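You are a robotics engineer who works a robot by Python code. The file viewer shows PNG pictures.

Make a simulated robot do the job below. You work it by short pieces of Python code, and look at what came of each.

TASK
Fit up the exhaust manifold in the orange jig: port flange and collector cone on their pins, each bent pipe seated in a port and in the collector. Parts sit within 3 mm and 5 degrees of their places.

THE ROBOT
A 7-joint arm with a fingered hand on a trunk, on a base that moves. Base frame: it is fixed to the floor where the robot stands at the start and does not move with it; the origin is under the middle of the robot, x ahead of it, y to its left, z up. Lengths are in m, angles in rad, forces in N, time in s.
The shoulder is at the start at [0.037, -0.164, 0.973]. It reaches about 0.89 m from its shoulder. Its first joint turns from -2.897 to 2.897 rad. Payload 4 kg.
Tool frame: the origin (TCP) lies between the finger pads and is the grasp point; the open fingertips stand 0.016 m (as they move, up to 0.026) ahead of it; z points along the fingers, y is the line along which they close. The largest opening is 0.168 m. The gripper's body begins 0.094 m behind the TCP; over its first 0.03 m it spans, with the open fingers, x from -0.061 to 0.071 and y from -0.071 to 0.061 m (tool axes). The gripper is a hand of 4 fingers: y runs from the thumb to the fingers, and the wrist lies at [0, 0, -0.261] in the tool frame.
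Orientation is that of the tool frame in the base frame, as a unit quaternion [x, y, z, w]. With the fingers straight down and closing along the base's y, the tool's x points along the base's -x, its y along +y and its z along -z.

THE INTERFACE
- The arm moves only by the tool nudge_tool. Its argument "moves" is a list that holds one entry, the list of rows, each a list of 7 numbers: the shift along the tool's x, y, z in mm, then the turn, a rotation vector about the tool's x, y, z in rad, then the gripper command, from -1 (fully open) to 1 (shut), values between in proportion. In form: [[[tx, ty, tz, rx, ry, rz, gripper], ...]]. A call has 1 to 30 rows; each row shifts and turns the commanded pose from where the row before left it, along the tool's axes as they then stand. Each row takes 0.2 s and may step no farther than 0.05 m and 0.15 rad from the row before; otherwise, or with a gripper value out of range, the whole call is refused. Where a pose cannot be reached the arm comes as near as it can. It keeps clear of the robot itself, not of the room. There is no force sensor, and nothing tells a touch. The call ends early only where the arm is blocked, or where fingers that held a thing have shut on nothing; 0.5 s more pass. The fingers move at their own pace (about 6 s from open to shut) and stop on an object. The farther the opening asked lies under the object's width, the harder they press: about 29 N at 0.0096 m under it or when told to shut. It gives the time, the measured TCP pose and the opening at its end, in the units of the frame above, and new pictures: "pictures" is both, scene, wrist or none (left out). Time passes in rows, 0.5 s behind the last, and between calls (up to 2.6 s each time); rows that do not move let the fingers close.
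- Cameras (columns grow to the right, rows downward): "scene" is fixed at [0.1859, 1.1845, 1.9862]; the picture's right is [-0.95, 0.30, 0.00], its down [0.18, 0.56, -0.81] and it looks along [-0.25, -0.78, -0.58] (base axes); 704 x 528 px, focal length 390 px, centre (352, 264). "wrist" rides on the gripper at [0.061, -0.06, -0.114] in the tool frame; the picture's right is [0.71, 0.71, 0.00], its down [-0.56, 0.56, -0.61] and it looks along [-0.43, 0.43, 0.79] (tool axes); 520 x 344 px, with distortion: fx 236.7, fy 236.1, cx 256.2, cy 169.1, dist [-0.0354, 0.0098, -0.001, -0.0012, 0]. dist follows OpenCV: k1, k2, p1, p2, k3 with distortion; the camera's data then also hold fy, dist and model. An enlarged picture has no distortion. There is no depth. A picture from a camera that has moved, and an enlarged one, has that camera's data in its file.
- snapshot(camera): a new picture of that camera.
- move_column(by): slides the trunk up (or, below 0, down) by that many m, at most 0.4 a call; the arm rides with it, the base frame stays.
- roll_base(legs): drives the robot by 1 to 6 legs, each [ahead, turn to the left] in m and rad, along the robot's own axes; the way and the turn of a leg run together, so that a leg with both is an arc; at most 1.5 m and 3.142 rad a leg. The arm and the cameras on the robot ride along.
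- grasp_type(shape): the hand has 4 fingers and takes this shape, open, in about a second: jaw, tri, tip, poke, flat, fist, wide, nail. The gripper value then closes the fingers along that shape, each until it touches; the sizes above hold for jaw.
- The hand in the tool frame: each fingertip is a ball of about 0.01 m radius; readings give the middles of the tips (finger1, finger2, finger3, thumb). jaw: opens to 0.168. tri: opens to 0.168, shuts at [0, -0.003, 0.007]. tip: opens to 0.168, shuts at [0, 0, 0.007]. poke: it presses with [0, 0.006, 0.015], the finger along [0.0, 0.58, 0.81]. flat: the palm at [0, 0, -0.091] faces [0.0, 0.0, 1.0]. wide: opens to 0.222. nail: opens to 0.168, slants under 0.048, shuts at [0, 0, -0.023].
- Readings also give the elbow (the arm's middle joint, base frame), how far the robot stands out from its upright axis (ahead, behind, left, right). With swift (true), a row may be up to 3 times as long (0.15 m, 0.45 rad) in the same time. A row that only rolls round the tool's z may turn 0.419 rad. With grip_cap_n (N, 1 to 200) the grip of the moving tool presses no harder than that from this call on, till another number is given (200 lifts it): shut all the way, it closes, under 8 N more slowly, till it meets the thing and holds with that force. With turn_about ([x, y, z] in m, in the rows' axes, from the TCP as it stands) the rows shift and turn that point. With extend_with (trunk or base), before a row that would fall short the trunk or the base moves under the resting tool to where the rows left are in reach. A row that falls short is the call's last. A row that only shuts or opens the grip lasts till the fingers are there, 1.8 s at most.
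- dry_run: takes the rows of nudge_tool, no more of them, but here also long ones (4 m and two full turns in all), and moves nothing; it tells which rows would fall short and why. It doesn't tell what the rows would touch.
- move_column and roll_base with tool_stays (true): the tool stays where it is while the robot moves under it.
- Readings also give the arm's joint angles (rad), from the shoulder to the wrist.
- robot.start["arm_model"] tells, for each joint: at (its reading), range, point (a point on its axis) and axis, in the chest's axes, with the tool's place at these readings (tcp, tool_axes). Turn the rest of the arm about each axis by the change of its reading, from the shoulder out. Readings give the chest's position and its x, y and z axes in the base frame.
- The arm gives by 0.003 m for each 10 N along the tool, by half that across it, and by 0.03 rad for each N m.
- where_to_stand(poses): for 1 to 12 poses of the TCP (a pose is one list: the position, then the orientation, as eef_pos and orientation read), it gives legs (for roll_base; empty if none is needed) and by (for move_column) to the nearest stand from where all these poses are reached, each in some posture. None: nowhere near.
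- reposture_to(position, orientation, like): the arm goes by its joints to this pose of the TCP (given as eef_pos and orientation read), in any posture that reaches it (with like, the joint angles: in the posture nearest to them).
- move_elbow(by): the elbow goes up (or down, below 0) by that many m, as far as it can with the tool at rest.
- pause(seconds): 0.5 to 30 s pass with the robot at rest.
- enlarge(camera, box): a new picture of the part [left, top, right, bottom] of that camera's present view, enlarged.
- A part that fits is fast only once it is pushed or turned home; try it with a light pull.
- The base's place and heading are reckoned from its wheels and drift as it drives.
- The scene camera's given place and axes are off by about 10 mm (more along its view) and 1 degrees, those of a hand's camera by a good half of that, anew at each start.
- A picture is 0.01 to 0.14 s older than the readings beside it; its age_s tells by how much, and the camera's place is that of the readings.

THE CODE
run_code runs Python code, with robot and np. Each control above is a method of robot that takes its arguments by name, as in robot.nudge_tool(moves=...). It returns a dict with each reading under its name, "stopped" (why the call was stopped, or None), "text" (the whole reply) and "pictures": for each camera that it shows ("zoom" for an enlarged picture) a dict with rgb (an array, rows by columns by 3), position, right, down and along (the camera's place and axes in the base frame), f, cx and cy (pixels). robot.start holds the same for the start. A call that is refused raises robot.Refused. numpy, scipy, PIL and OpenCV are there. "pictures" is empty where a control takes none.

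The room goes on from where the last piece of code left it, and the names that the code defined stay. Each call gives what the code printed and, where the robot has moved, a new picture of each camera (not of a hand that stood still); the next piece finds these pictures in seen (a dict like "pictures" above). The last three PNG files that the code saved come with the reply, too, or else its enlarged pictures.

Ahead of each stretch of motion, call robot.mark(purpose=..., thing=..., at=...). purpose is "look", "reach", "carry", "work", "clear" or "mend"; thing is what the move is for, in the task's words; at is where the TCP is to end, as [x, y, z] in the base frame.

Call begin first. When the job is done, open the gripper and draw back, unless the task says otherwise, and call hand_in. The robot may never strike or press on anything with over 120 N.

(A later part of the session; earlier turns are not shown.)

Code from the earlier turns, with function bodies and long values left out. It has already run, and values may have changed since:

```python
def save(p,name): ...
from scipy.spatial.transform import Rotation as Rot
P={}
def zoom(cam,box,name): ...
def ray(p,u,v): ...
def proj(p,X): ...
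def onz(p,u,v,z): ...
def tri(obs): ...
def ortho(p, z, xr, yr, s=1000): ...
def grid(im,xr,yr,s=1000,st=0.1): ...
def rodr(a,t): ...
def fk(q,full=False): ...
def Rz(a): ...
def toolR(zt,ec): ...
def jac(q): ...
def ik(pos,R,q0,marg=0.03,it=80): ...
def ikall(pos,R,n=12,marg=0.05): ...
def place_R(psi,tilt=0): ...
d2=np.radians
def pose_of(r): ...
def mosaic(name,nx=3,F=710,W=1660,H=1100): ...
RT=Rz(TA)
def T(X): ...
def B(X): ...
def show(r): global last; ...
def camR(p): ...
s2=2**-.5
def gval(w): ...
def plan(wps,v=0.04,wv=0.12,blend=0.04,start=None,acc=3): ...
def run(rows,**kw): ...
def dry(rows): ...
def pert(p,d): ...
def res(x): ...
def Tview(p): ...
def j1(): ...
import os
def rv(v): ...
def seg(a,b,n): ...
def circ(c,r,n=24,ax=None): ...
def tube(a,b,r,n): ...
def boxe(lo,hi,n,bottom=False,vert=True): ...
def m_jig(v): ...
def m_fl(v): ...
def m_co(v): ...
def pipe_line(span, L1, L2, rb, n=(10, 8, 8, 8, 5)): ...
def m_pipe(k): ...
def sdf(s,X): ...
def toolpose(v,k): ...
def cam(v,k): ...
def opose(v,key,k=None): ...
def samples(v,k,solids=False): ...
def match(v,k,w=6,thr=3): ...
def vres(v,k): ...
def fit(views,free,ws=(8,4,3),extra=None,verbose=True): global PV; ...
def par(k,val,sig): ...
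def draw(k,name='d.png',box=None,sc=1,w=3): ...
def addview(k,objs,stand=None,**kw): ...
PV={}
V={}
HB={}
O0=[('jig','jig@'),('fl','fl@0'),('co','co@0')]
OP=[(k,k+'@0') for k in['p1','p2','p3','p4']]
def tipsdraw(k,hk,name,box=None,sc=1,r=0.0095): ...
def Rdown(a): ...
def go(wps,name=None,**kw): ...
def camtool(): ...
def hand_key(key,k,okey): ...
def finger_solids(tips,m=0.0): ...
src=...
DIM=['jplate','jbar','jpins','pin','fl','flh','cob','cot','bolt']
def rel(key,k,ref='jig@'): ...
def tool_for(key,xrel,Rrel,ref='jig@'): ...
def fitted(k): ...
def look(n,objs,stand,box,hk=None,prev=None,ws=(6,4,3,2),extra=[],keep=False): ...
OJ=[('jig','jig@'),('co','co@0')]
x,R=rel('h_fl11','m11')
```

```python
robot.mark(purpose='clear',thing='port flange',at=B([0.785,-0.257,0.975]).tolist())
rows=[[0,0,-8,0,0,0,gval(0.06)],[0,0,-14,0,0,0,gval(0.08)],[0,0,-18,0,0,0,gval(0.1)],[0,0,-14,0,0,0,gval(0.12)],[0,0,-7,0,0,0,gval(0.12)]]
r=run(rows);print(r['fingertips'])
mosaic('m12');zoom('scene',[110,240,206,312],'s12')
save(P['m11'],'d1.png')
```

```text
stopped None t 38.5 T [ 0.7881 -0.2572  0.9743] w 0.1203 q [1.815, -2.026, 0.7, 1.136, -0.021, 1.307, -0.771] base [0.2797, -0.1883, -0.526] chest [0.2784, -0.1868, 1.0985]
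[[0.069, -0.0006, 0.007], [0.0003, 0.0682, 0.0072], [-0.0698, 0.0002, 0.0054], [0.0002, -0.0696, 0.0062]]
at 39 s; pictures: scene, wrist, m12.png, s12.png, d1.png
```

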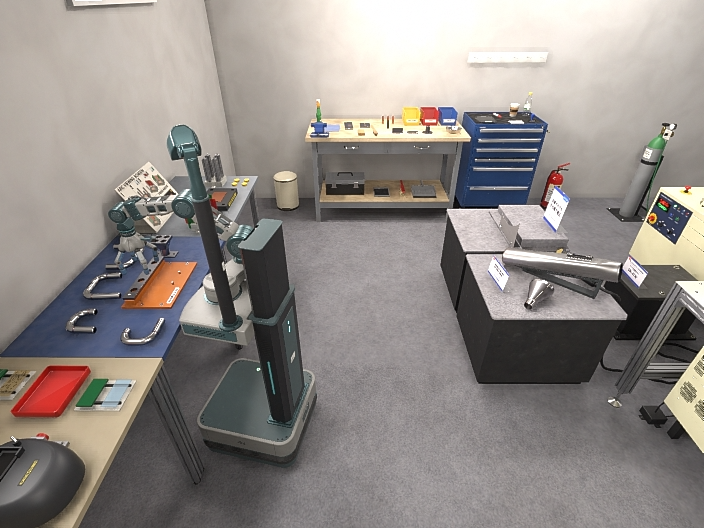

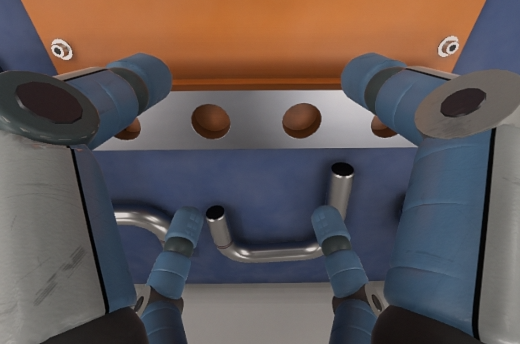

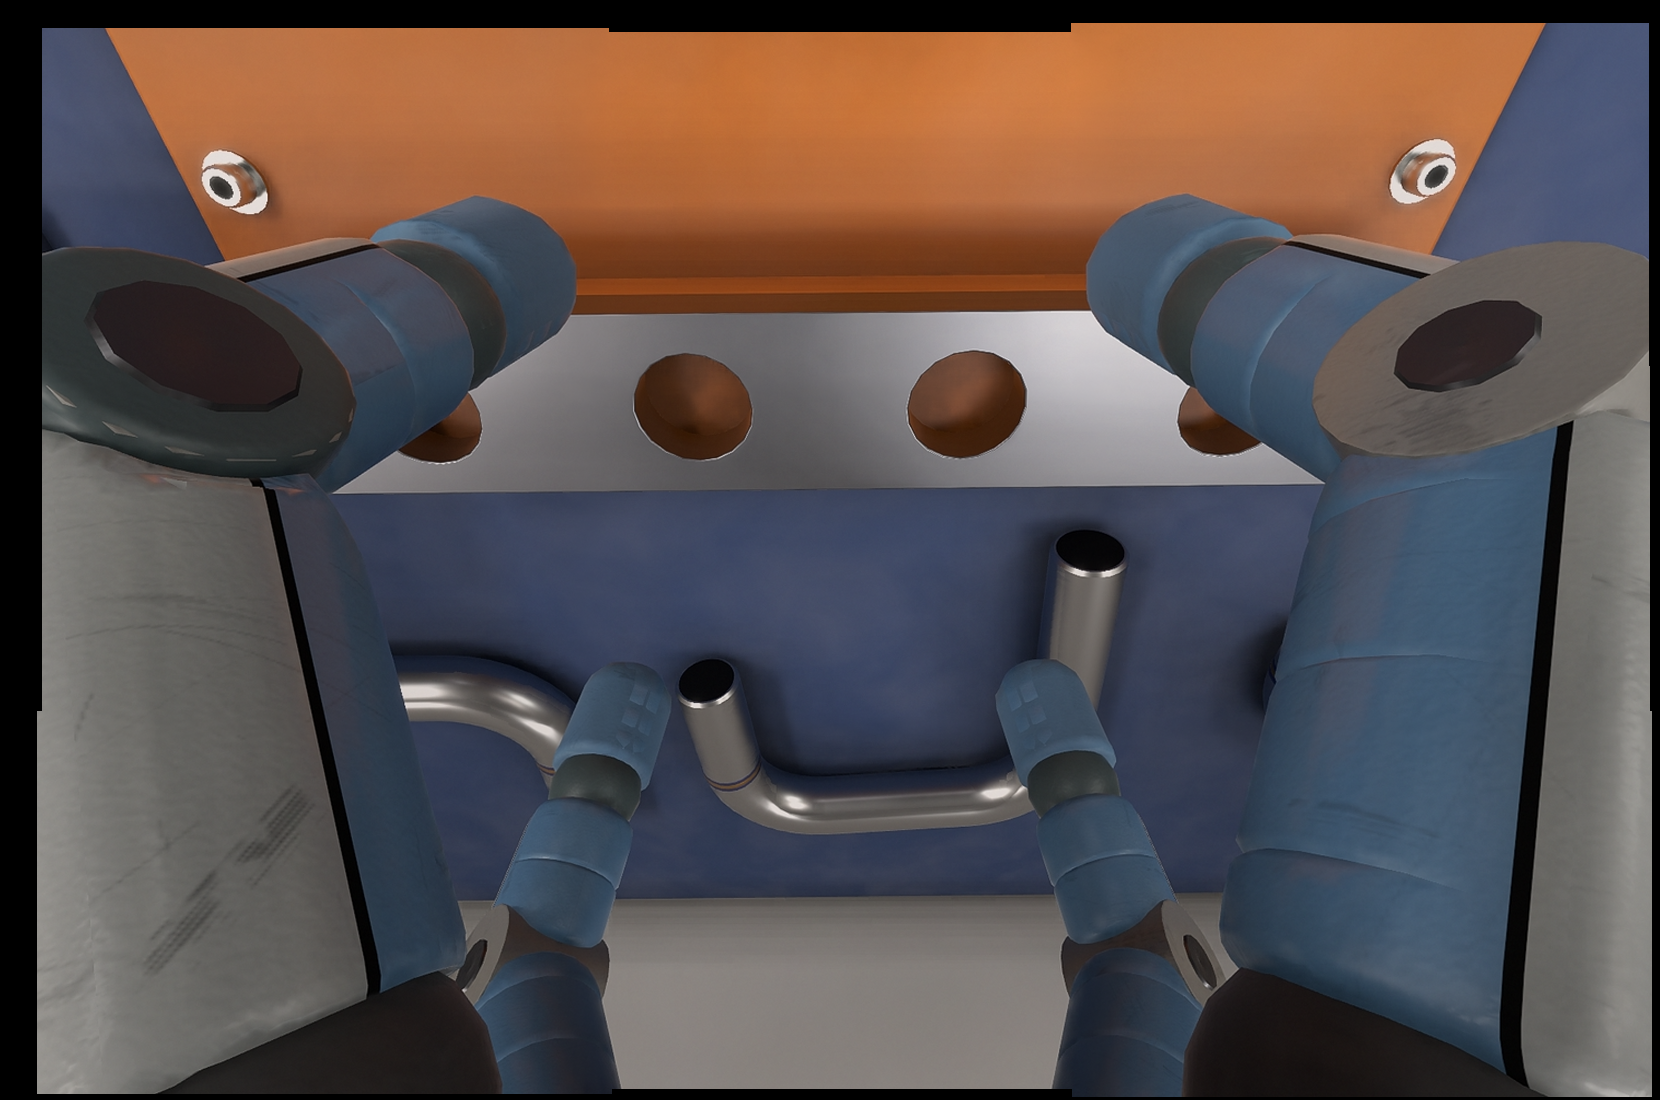

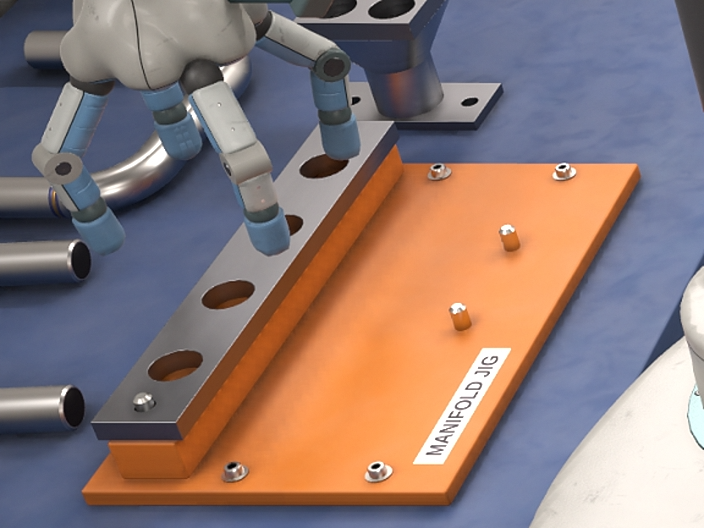

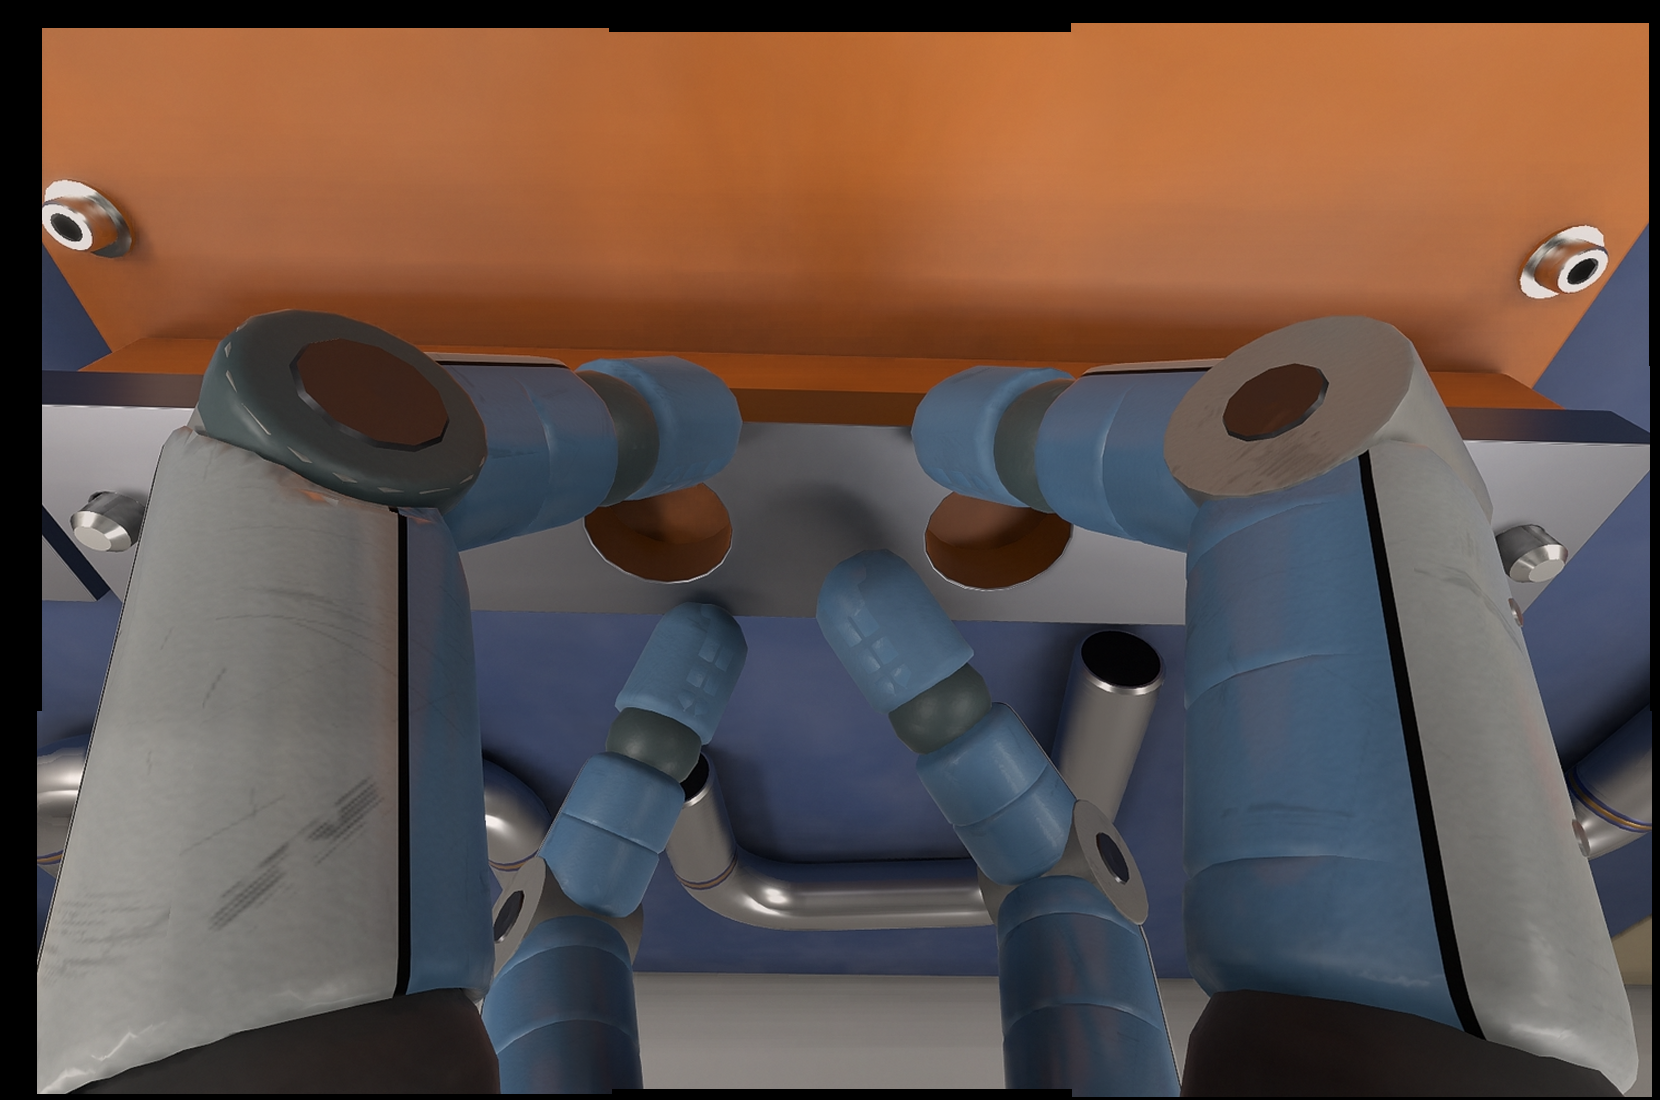

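```python
src+='''
def m_pipe(k):
    def f(v):
        span,L1,L2=v[k];r,rb,ri=v['tube'];C,Tn=pipe_line(span,L1-.003,L2-.003,rb,(24,12,14,12,10));ax=(np.array([1.,0,0]),np.array([0,0,1.]))
        return [('t',C,Tn,r),circ([span/2,L1,0],ri,28,ax),circ([-span/2,L2,0],ri,28,ax)],[('p',span,L1-.001,L2-.001,rb,r)]
    return f
MOD={'jig':m_jig,'fl':m_fl,'co':m_co,**{k:m_pipe(k) for k in['p1','p2','p3','p4']}}
'''
exec(src)
def seat_key(key,xrel,Rrel):
    xj,Rj=opose(PV,'jig@');HB[key]=Rj@Rrel;par(key,[*(xj+Rj@np.array(xrel)),0,0,0],[.003]*3+[.03]*3)
seat_key('fl@1',[0,0,.038],Rz(np.pi))
O1=OJ+[('fl','fl@1')]
addview('m12',O1,'A');addview('s12',O1,hand='m12');addview('m11',O1,'A')
fit(['m11','m12','s12'],['n_m11','n_m12','fl@1'],ws=(6,4,3,2))
x,R=rel('fl@1',None);print(x*1000,Rot.from_matrix(R).as_euler('xyz'))
par('tube',[.014,.04,.0123],[.0001,.003,.001]);par('p1',[.1147,.125,.065],.004);par('p2',[.1065,.125,.065],.004);par('p3',[.1557,.163,.1],.004);par('p4',[.186,.163,.1],.004)
V['m12']['objs']=O1+OP;V['m11']['objs']=O1+OP;V['m2']['objs']=O0+OP;V['m3']['objs']=O0+OP
fit(['m11','m12','m2','m3','s_p34','s_p12','s_pipes'],['p1@0','p2@0','p3@0','p4@0','p1','p2','p3','p4','tube'],ws=(8,6,4,3,2,2))
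draw('m12','d1.png',[380,500,1200,880],1.6);draw('s_p12','d2.png',sc=1.3);draw('s_p34','d3.png',sc=1.3)
```

```text
{'m11': (134, 0.5), 'm12': (164, 0.32), 's12': (554, 0.3)}
n_m11 [-0.0001  0.0001 -0.0005  0.0001  0.0002 -0.0003] sd*1000 [0.1 0.2 0.2 1.  1.4 0.8]
n_m12 [-0.0005 -0.0002  0.     -0.0002  0.0003 -0.0001] sd*1000 [0.2 0.2 0.2 1.2 1.4 0.9]
fl@1 [ 0.7874 -0.2577  0.904   0.0002 -0.0033  0.001 ] sd*1000 [0.2 0.2 0.2 1.4 4.7 1.1]
[-0.0201  0.4042 39.8941] [-0.0002  0.0033 -3.1406]
{'m11': (288, 0.34), 'm12': (331, 0.31), 'm2': (790, 0.42), 'm3': (300, 0.21), 's_p34': (497, 0.24), 's_p12': (573, 0.2), 's_pipes': (705, 0.18)}
p1@0 [0.6657 0.1193 3.1812] sd*1000 [0.4 0.2 5.6]
p2@0 [0.9791 0.0008 1.5603] sd*1000 [0.2 0.4 5.8]
p3@0 [ 1.0296 -0.2247  1.6632] sd*1000 [0.1 0.2 2.2]
p4@0 [ 0.9487 -0.4798 -1.5416] sd*1000 [0.4 0.7 8.6]
p1 [0.1143 0.1233 0.0647] sd*1000 [0.3 0.9 0.6]
p2 [0.1064 0.1199 0.0639] sd*1000 [0.4 0.5 0.4]
p3 [0.1552 0.157  0.1011] sd*1000 [0.2 0.3 0.3]
p4 [0.1911 0.163  0.0946] sd*1000 [0.5 4.  1.1]
tube [0.014  0.0424 0.0119] sd*1000 [0.  0.4 0.1]
at 39 s; pictures: d1.png, d2.png, d3.png
```

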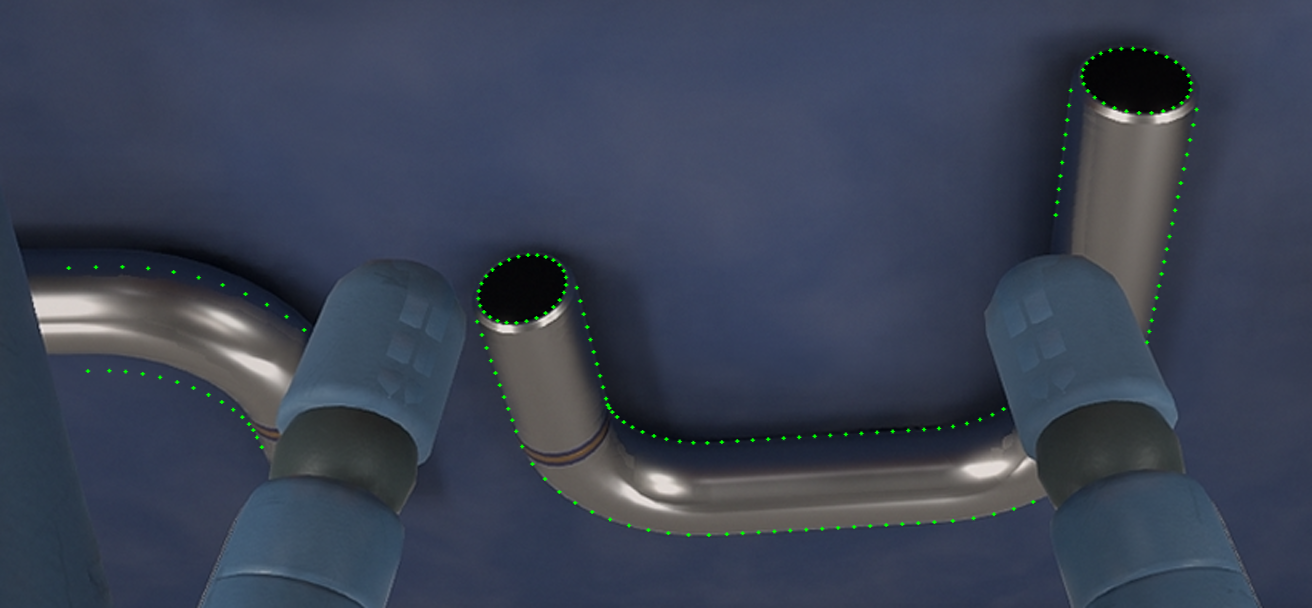

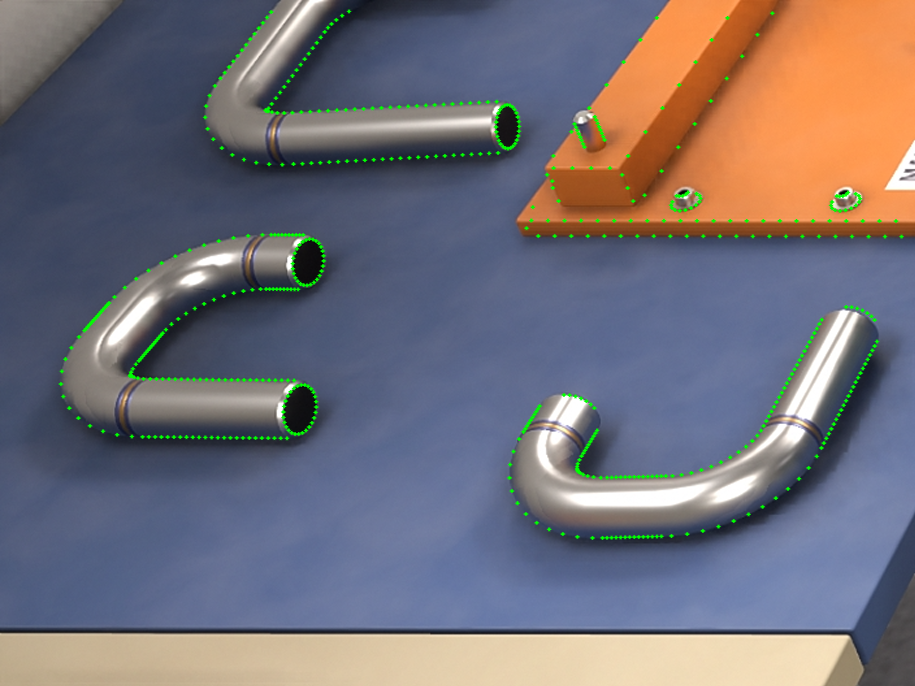

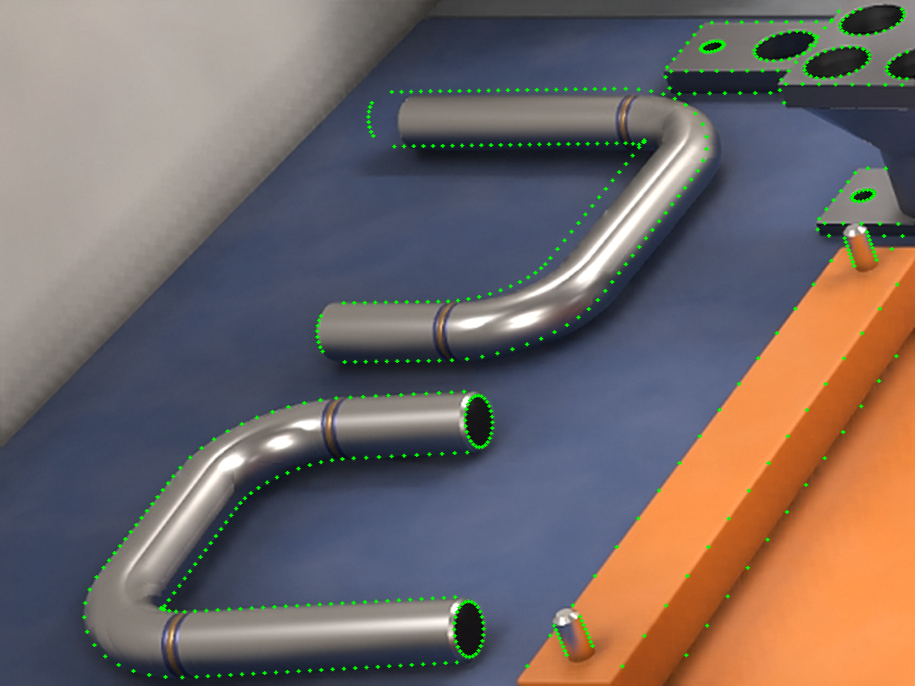

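```python
co=PV['co@0'];a=co[2]-np.pi/2+d2(225)
robot.mark(purpose='reach',thing='collector cone',at=B([co[0],co[1],0.954]).tolist())
r=go([([0.793,-0.34,1.0],Rdown(d2(197)),0.115),([co[0],co[1],1.005],Rdown(a),0.11),([co[0],co[1],0.954],Rdown(a),0.1)],'m13',v=0.03,blend=0.02)
```

```text
13 rows
stopped None t 41.6 T [ 0.8021 -0.5111  0.9516] w 0.0989 q [1.578, -1.316, 0.932, 0.803, 0.01, 1.412, -2.053] base [0.2797, -0.1883, -0.526] chest [0.2784, -0.1869, 1.0986]
[[0.0592, -0.0008, 0.0073], [0.0008, 0.0586, 0.0071], [-0.0594, -0.0001, 0.0053], [-0.0003, -0.0594, 0.0072]]
at 42 s; pictures: scene, wrist, m13.png
```

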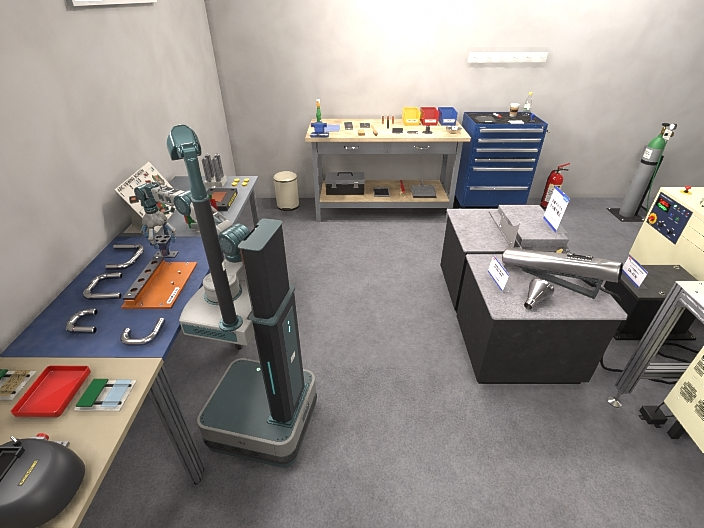

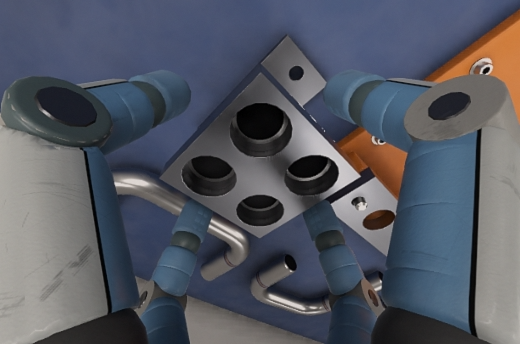

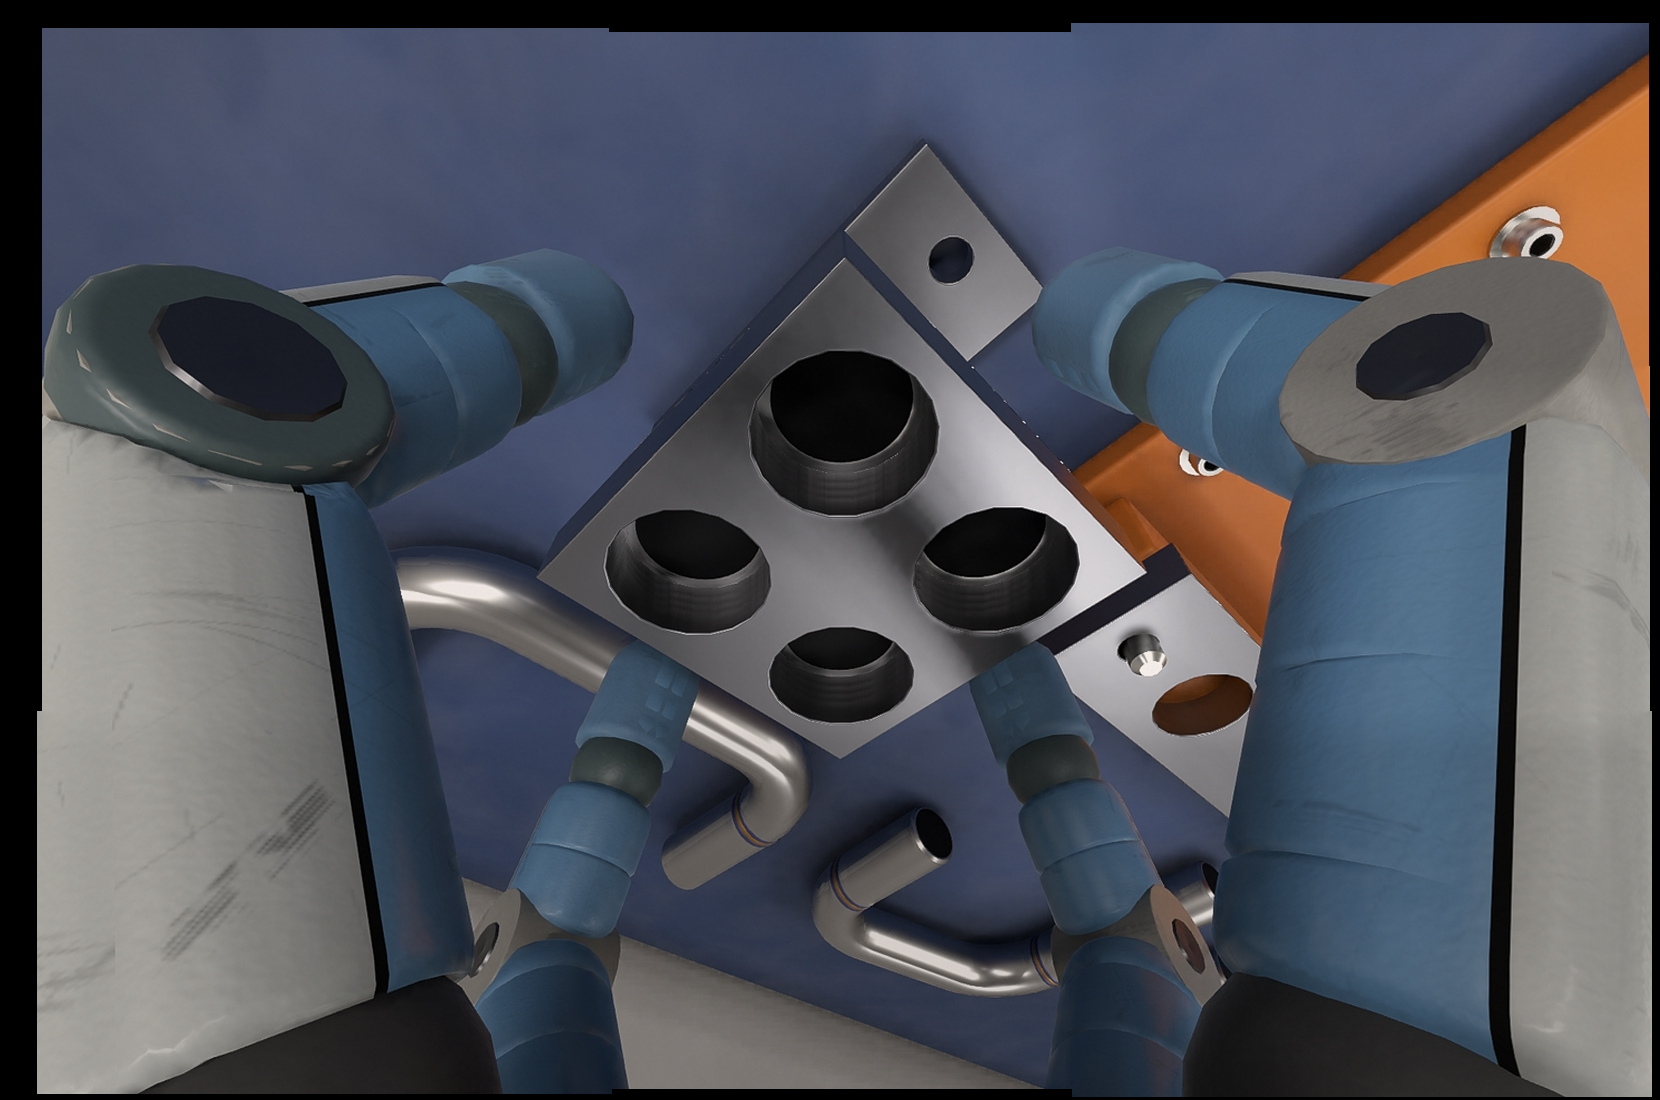

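```python
addview('m13',O1,'A');fit(['m13'],['n_m13'],ws=(8,5,3,2));print(toolpose(PV,'m13')[0],PV['co@0'])
rows=plan([(B([co[0],co[1],0.9548]),Rdown(a),0.092)],start=fitted('m13'))
r=run(rows+[[0,0,0,0,0,0,1.0]]);print(r['fingertips']);mosaic('m14');zoom('scene',[130,215,196,264],'z3')
```

```text
{'m13': (271, 0.81)}
n_m13 [ 0.0007  0.0001  0.0006  0.0001 -0.0004 -0.0004] sd*1000 [0.1 0.1 0.2 0.9 1.  0.8]
[ 0.8031 -0.5107  0.9523] [ 0.8022 -0.5099  1.5611]
stopped None t 43.1 T [ 0.8017 -0.5079  0.9558] w 0.0749 q [1.592, -1.325, 0.925, 0.81, -0.026, 1.405, -2.021] base [0.2797, -0.1883, -0.526] chest [0.2784, -0.187, 1.0986]
[[0.0452, 0.0004, 0.006], [-0.0001, 0.045, 0.0074], [-0.0457, -0.0001, 0.006], [0.0, -0.0454, 0.0052]]
at 43 s; pictures: scene, wrist, m14.png, z3.png
```

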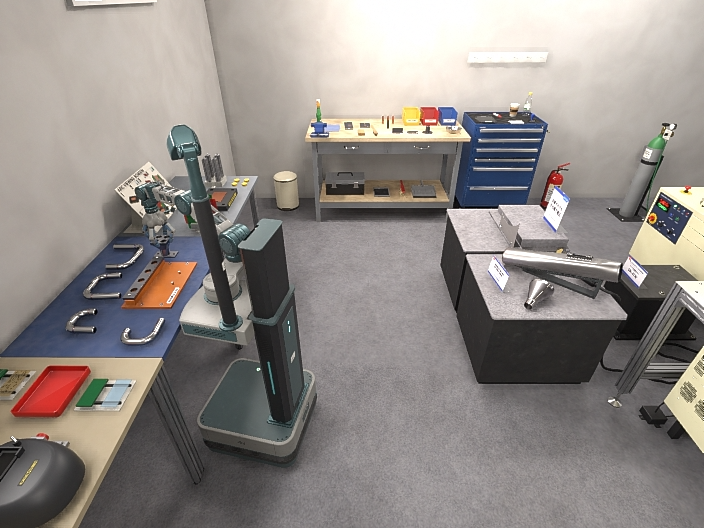

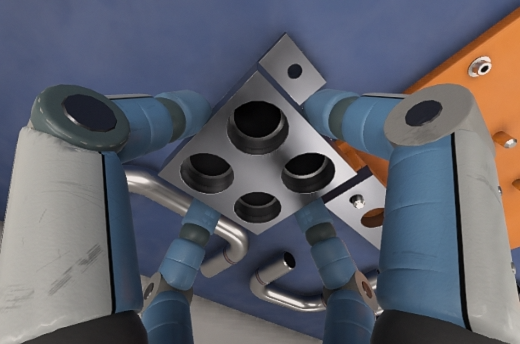

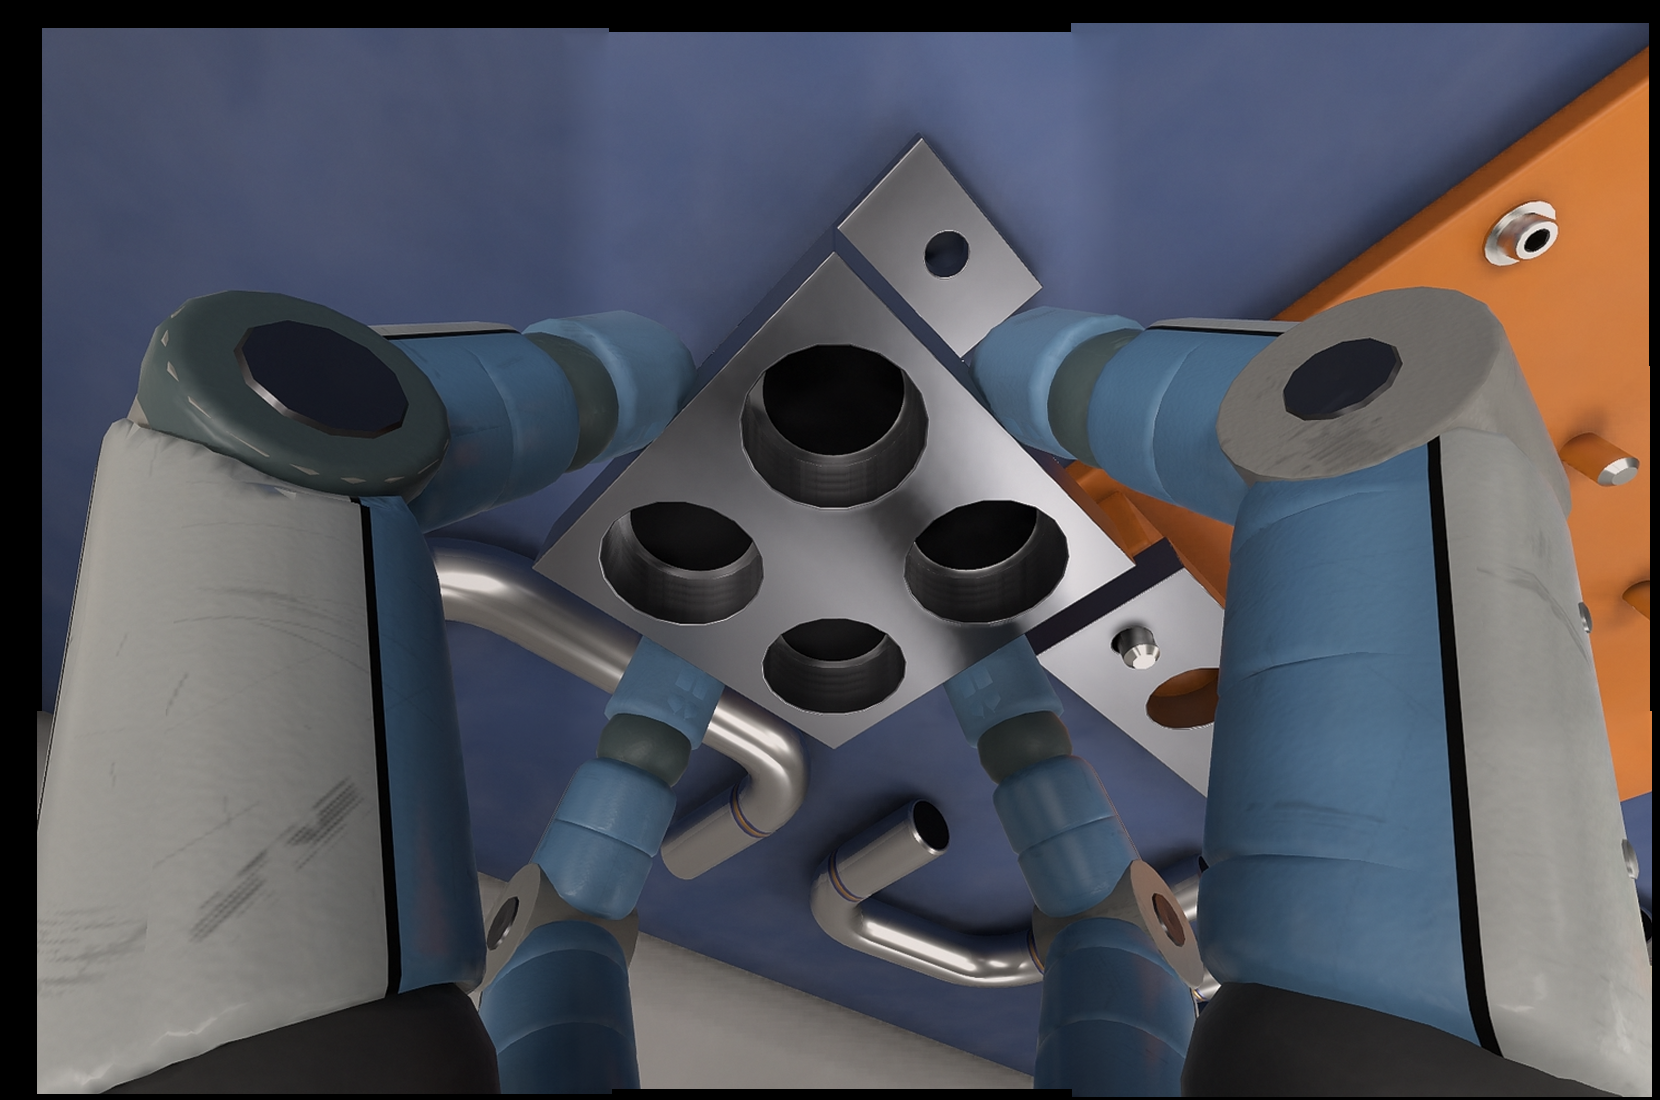

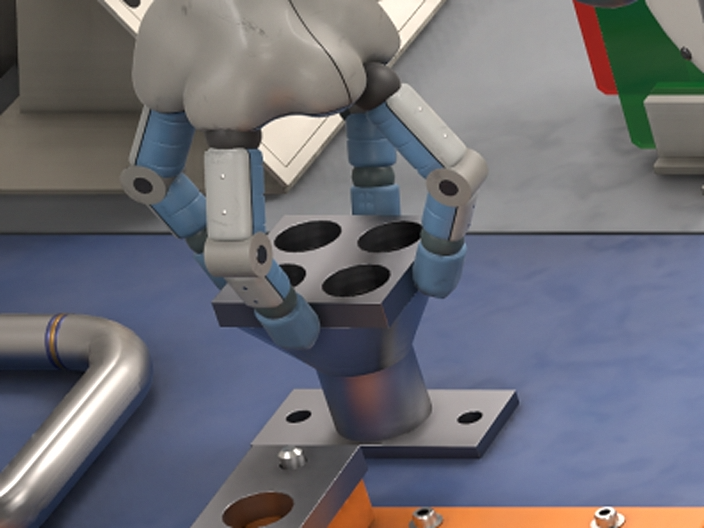

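```python
addview('m14',O1,'A');hand_key('h_co14','m14','co@0');O2=[('jig','jig@'),('fl','fl@1')];V['m14']['objs']=O2+[('co','h_co14')]
fit(['m14'],['n_m14','h_co14'],ws=(10,6,4,2))
cx,cy=PV['jpins'][1:3]
x,R=tool_for('h_co14',[cx,cy,0.038],np.eye(3));print(x,(RT.T@R)@[s2,-s2,0])
robot.mark(purpose='carry',thing='collector cone',at=B(x-[0,0,.026]).tolist())
r=go([([0.80,-0.508,0.985],None,None),([0.785,-0.50,1.04],Rdown(d2(215)),None),([x[0]+.005,x[1]-.008,1.04],R,None),(x,R,None)],v=0.022,wv=0.12,blend=0.025,acc=4)
look(15,O2,'A',[120,235,216,307],('co','h_co15'),'h_co14',ws=(10,6,4,3,2))
def rep_co(n):
    x,R=rel('h_co%d'%n,'m%d'%n);print((x-[cx,cy,0])*1000,Rot.from_matrix(R).as_euler('xyz'))
rep_co(15);draw('m15','d1.png',[400,20,1400,850]);draw('s15','d2.png',sc=1.3)
```

```text
{'m14': (255, 0.53)}
n_m14 [ 0.0002 -0.0003 -0.0002 -0.0004 -0.0004  0.0003] sd*1000 [0.2 0.3 0.3 1.4 1.3 1. ]
h_co14 [-0.0001 -0.0006  0.0908 -0.0031  0.0028 -0.0007] sd*1000 [0.2 0.2 0.2 1.7 1.9 2.1]
[ 0.6623 -0.2882  0.9929] [-0.7084  0.7058 -0.0033]
21 rows
stopped None t 48.0 T [ 0.6636 -0.2915  0.993 ] w 0.0749 q [1.976, -2.077, 0.274, 1.726, 0.016, 1.136, -0.138] base [0.2797, -0.1883, -0.526] chest [0.2795, -0.1869, 1.098]
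[[0.0452, 0.0004, 0.006], [-0.0001, 0.045, 0.0074], [-0.0457, -0.0001, 0.006], [0.0, -0.0454, 0.0052]]
{'m15': (270, 0.59), 's15': (548, 0.32)}
n_m15 [-0.0009  0.0002 -0.0006 -0.      0.0009  0.0014] sd*1000 [0.2 0.2 0.2 1.  1.  1. ]
h_co15 [ 0.     -0.0009  0.091  -0.0025  0.0014 -0.0016] sd*1000 [0.1 0.2 0.2 1.6 1.9 2.1]
[ 0.2826 -3.0051 37.2279] [-0.0067  0.001   0.0035]
at 48 s; pictures: scene, wrist, d1.png, d2.png
```

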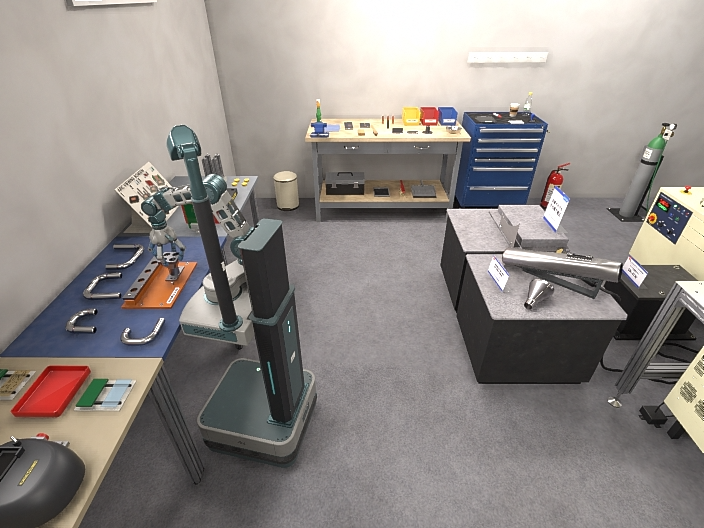

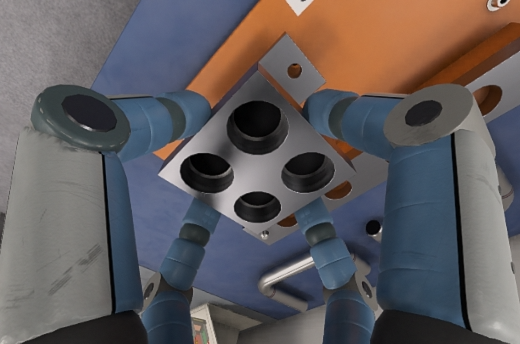

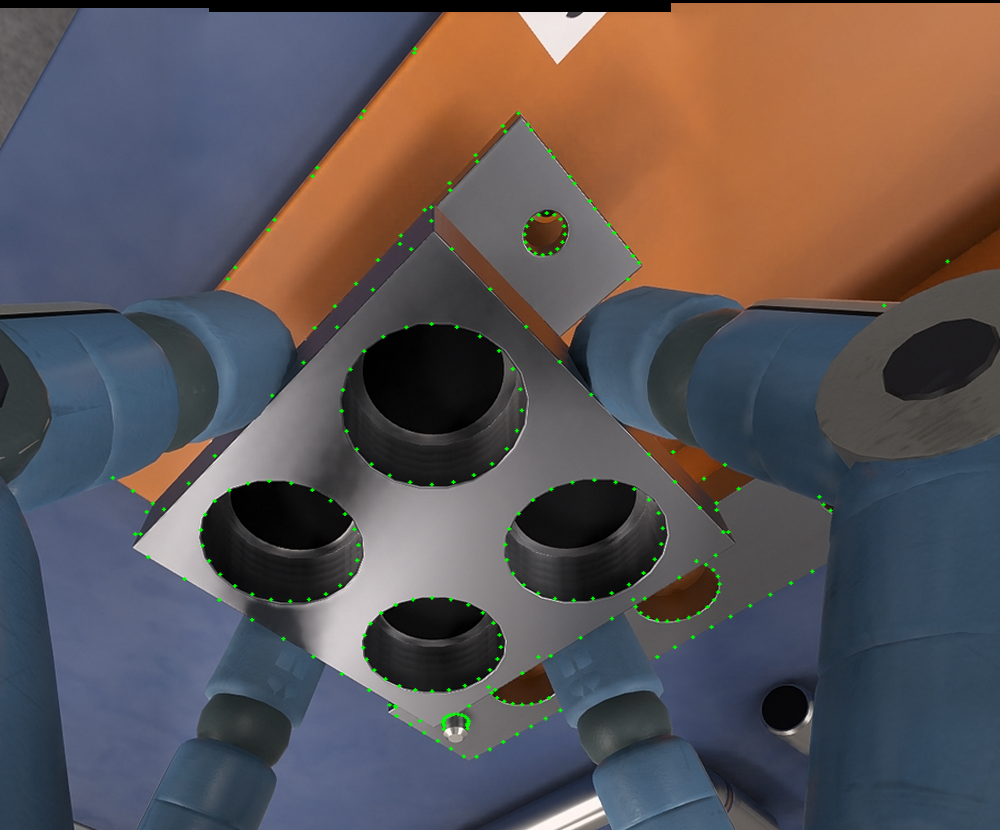

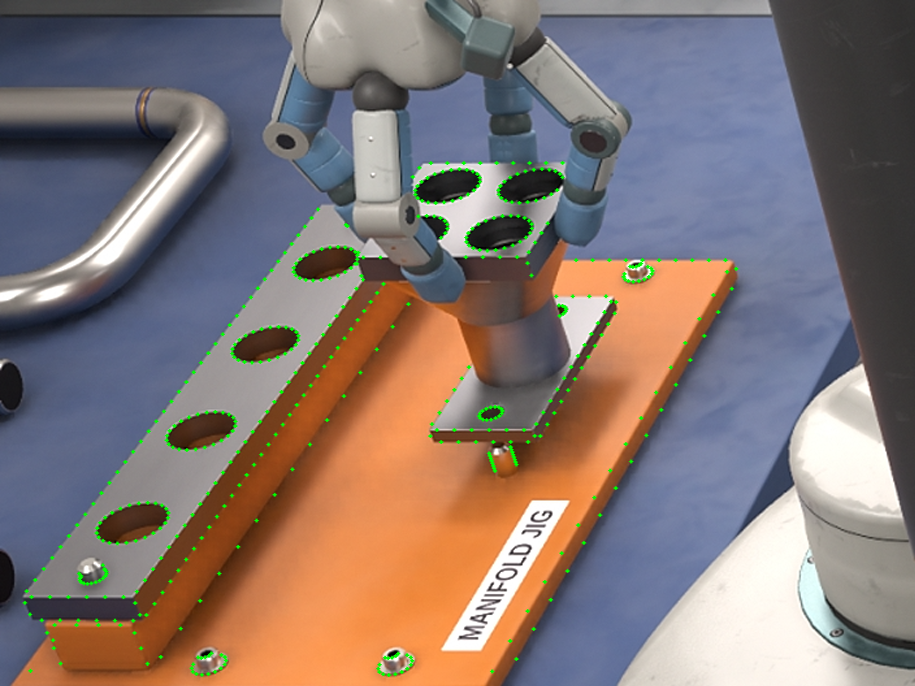

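```python
src=src.replace("E.append(tube([x,y,z0+.002],[x,y,z1-.003],pr,8));","E.append(tube([x,y,z0+.003],[x,y,z1-.004],pr,8));")
par('cot',[.04,.098,.014,.02,.015,.022],[.001,.002,.001,.001,.0001,.001]);par('cob',[.025,.055,.007,.042,.0057],[.001,.001,.002,.001,.0003])
WV=['m2','m3','m4','m5','m8','m11','m12','m13','m14','m15'];SV=['s_jig','s_fl','s8','s12','s15']
for k in ['m2','m3']:V[k]['objs']=O0
for k in ['m11','m12']:V[k]['objs']=O1
fit(WV+SV,['scene','mount','fs','z0','jig@','fl@0','co@0','fl@1','h_fl8','h_co14','h_co15']+['n_'+k for k in WV]+DIM,ws=(4,3,2,2),verbose=['scene','mount','fs','z0','jig@','fl@1']+DIM)
cx,cy=PV['jpins'][1:3];rep_co(15)
x,R=tool_for('h_co15',[cx,cy,0.0295],np.eye(3))
r=go([(x,R,None)],start=fitted('m15'),v=0.006)
look(16,O2,'A',[120,235,216,307],('co','h_co16'),'h_co15');rep_co(16)
draw('m16','d1.png',[820,120,1070,370],3);draw('s16','d2.png',[300,200,500,400],3)
```

```text
{'m2': (363, 0.3), 'm3': (289, 0.23), 'm4': (106, 0.25), 'm5': (93, 0.26), 'm8': (140, 0.24), 'm11': (135, 0.38), 'm12': (167, 0.29), 'm13': (297, 0.35), 'm14': (273, 0.4), 'm15': (292, 0.31), 's_jig': (710, 0.29), 's_fl': (582, 0.31), 's8': (505, 0.27), 's12': (518, 0.26), 's15': (530, 0.28)}
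scene [-0.0006 -0.0084 -0.0039 -0.0142  0.0018  0.007 ] sd*1000 [2.5 3.9 3.  0.8 1.  1.4]
mount [-0.0008  0.0001  0.0053 -0.0079 -0.0054  0.0042] sd*1000 [0.3 0.3 1.2 0.9 1.  1.1]
fs [ 0.0004 -0.0005] sd*1000 [2.7 1.6]
z0 [0.8637] sd*1000 [1.2]
jig@ [ 0.7879 -0.2581  0.0001] sd*1000 [0.3 0.3 1.1]
fl@1 [ 0.788  -0.2583  0.9039  0.0007 -0.0012 -0.001 ] sd*1000 [0.3 0.3 1.2 0.9 4.1 1.2]
jplate [-0.1745  0.035   0.1688  0.0121] sd*1000 [0.3 4.  0.2 0.2]
jbar [0.0198 0.1595 0.0384] sd*1000 [0.1 0.3 0.3]
jpins [ 0.1431 -0.1253 -0.0301  0.042 ] sd*1000 [0.3 0.3 0.3 0.2]
pin [0.005 0.061 0.028] sd*1000 [0.1 0.  0. ]
fl [0.0248 0.158  0.0136] sd*1000 [0.1 0.2 0.1]
flh [0.1432 0.0055 0.07   0.015  0.0001] sd*1000 [0.2 0.1 0.1 0.  0.1]
cob [0.0249 0.0548 0.0074 0.0421 0.0056] sd*1000 [0.1 0.2 0.2 0.2 0.1]
cot [0.0398 0.0976 0.014  0.02   0.0149 0.022 ] sd*1000 [0.1 0.2 1.  0.  0.  1. ]
bolt [-0.1303 -0.0453  0.155   0.0074  0.0048  0.007 ] sd*1000 [0.3 0.2 0.2 0.1 2.  2. ]
[ 0.2053 -3.1672 37.4625] [-0.0051  0.0037  0.0048]
4 rows
stopped None t 49.4 T [ 0.6623 -0.2868  0.9847] w 0.0749 q [1.981, -2.08, 0.281, 1.745, -0.005, 1.112, -0.117] base [0.2797, -0.1883, -0.526] chest [0.2795, -0.1869, 1.098]
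[[0.0452, 0.0004, 0.006], [-0.0001, 0.045, 0.0074], [-0.0457, -0.0001, 0.006], [0.0, -0.0454, 0.0052]]
{'m16': (318, 0.34), 's16': (545, 0.28)}
n_m16 [-0.0001 -0.0005  0.0002 -0.0002  0.0006 -0.0005] sd*1000 [0.2 0.2 0.2 0.9 1.  0.9]
h_co16 [-0.0001 -0.0012  0.0911 -0.0009  0.004  -0.0012] sd*1000 [0.1 0.2 0.1 1.4 1.5 1.7]
[-1.2285  1.1563 29.1913] [ 0.004   0.0028 -0.0015]
at 49 s; pictures: scene, wrist, d1.png, d2.png
```

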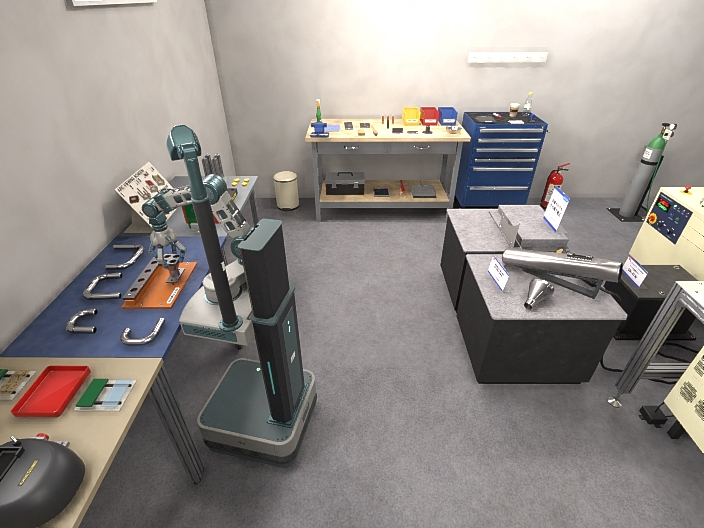

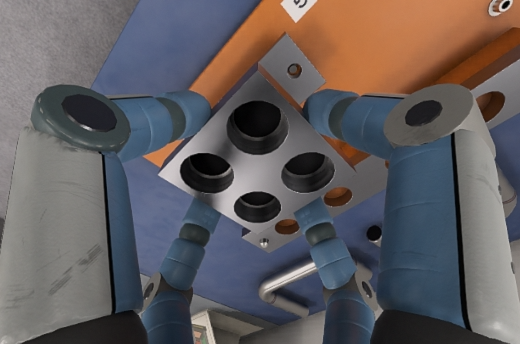

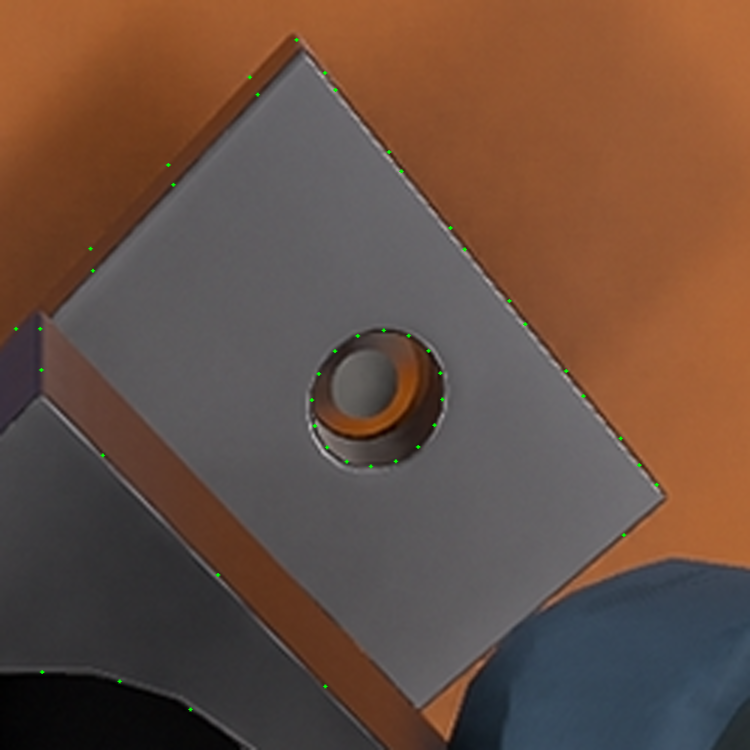

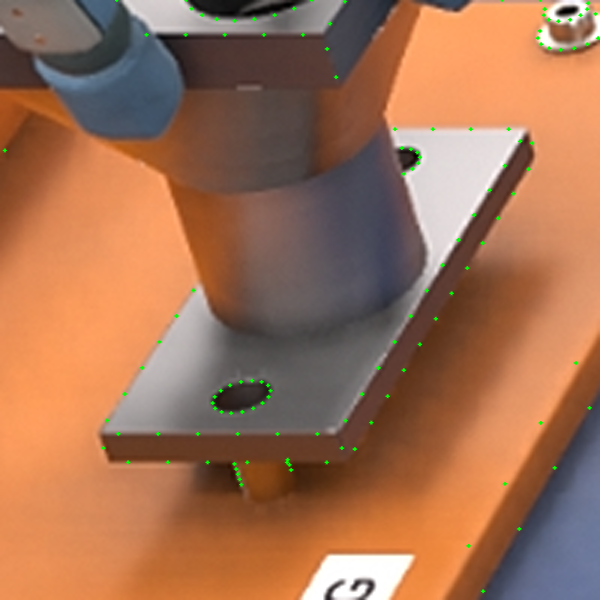

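```python
x1,R=tool_for('h_co16',[cx-.0004,cy+.0004,0.026],np.eye(3));x,R=tool_for('h_co16',[cx-.0003,cy+.0003,0.0118],np.eye(3))
r=go([(x1,R,None),(x,R,None)],start=fitted('m16'),v=0.004,blend=0.002)
look(17,O2,'A',[120,235,216,307],('co','h_co17'),'h_co16');rep_co(17)
draw('m17','d1.png',[820,120,1070,370],2);draw('s17','d2.png',[300,200,500,400],3)
```

```text
7 rows
stopped None t 51.3 T [ 0.6623 -0.288   0.9684] w 0.0749 q [1.983, -2.082, 0.304, 1.777, -0.002, 1.056, -0.12] base [0.2797, -0.1883, -0.526] chest [0.2795, -0.1868, 1.098]
[[0.0452, 0.0004, 0.006], [-0.0001, 0.045, 0.0074], [-0.0457, -0.0001, 0.006], [0.0, -0.0454, 0.0052]]
{'m17': (345, 0.32), 's17': (540, 0.28)}
n_m17 [-0.0003 -0.0003  0.     -0.0003  0.0009  0.0004] sd*1000 [0.2 0.2 0.1 0.9 1.  0.8]
h_co17 [-0.0003 -0.0011  0.0911 -0.0036  0.0034 -0.002 ] sd*1000 [0.1 0.2 0.1 1.4 1.5 1.7]
[-0.7448  0.3682 12.2675] [ 0.0003  0.0006 -0.0004]
at 51 s; pictures: scene, wrist, d1.png, d2.png
```

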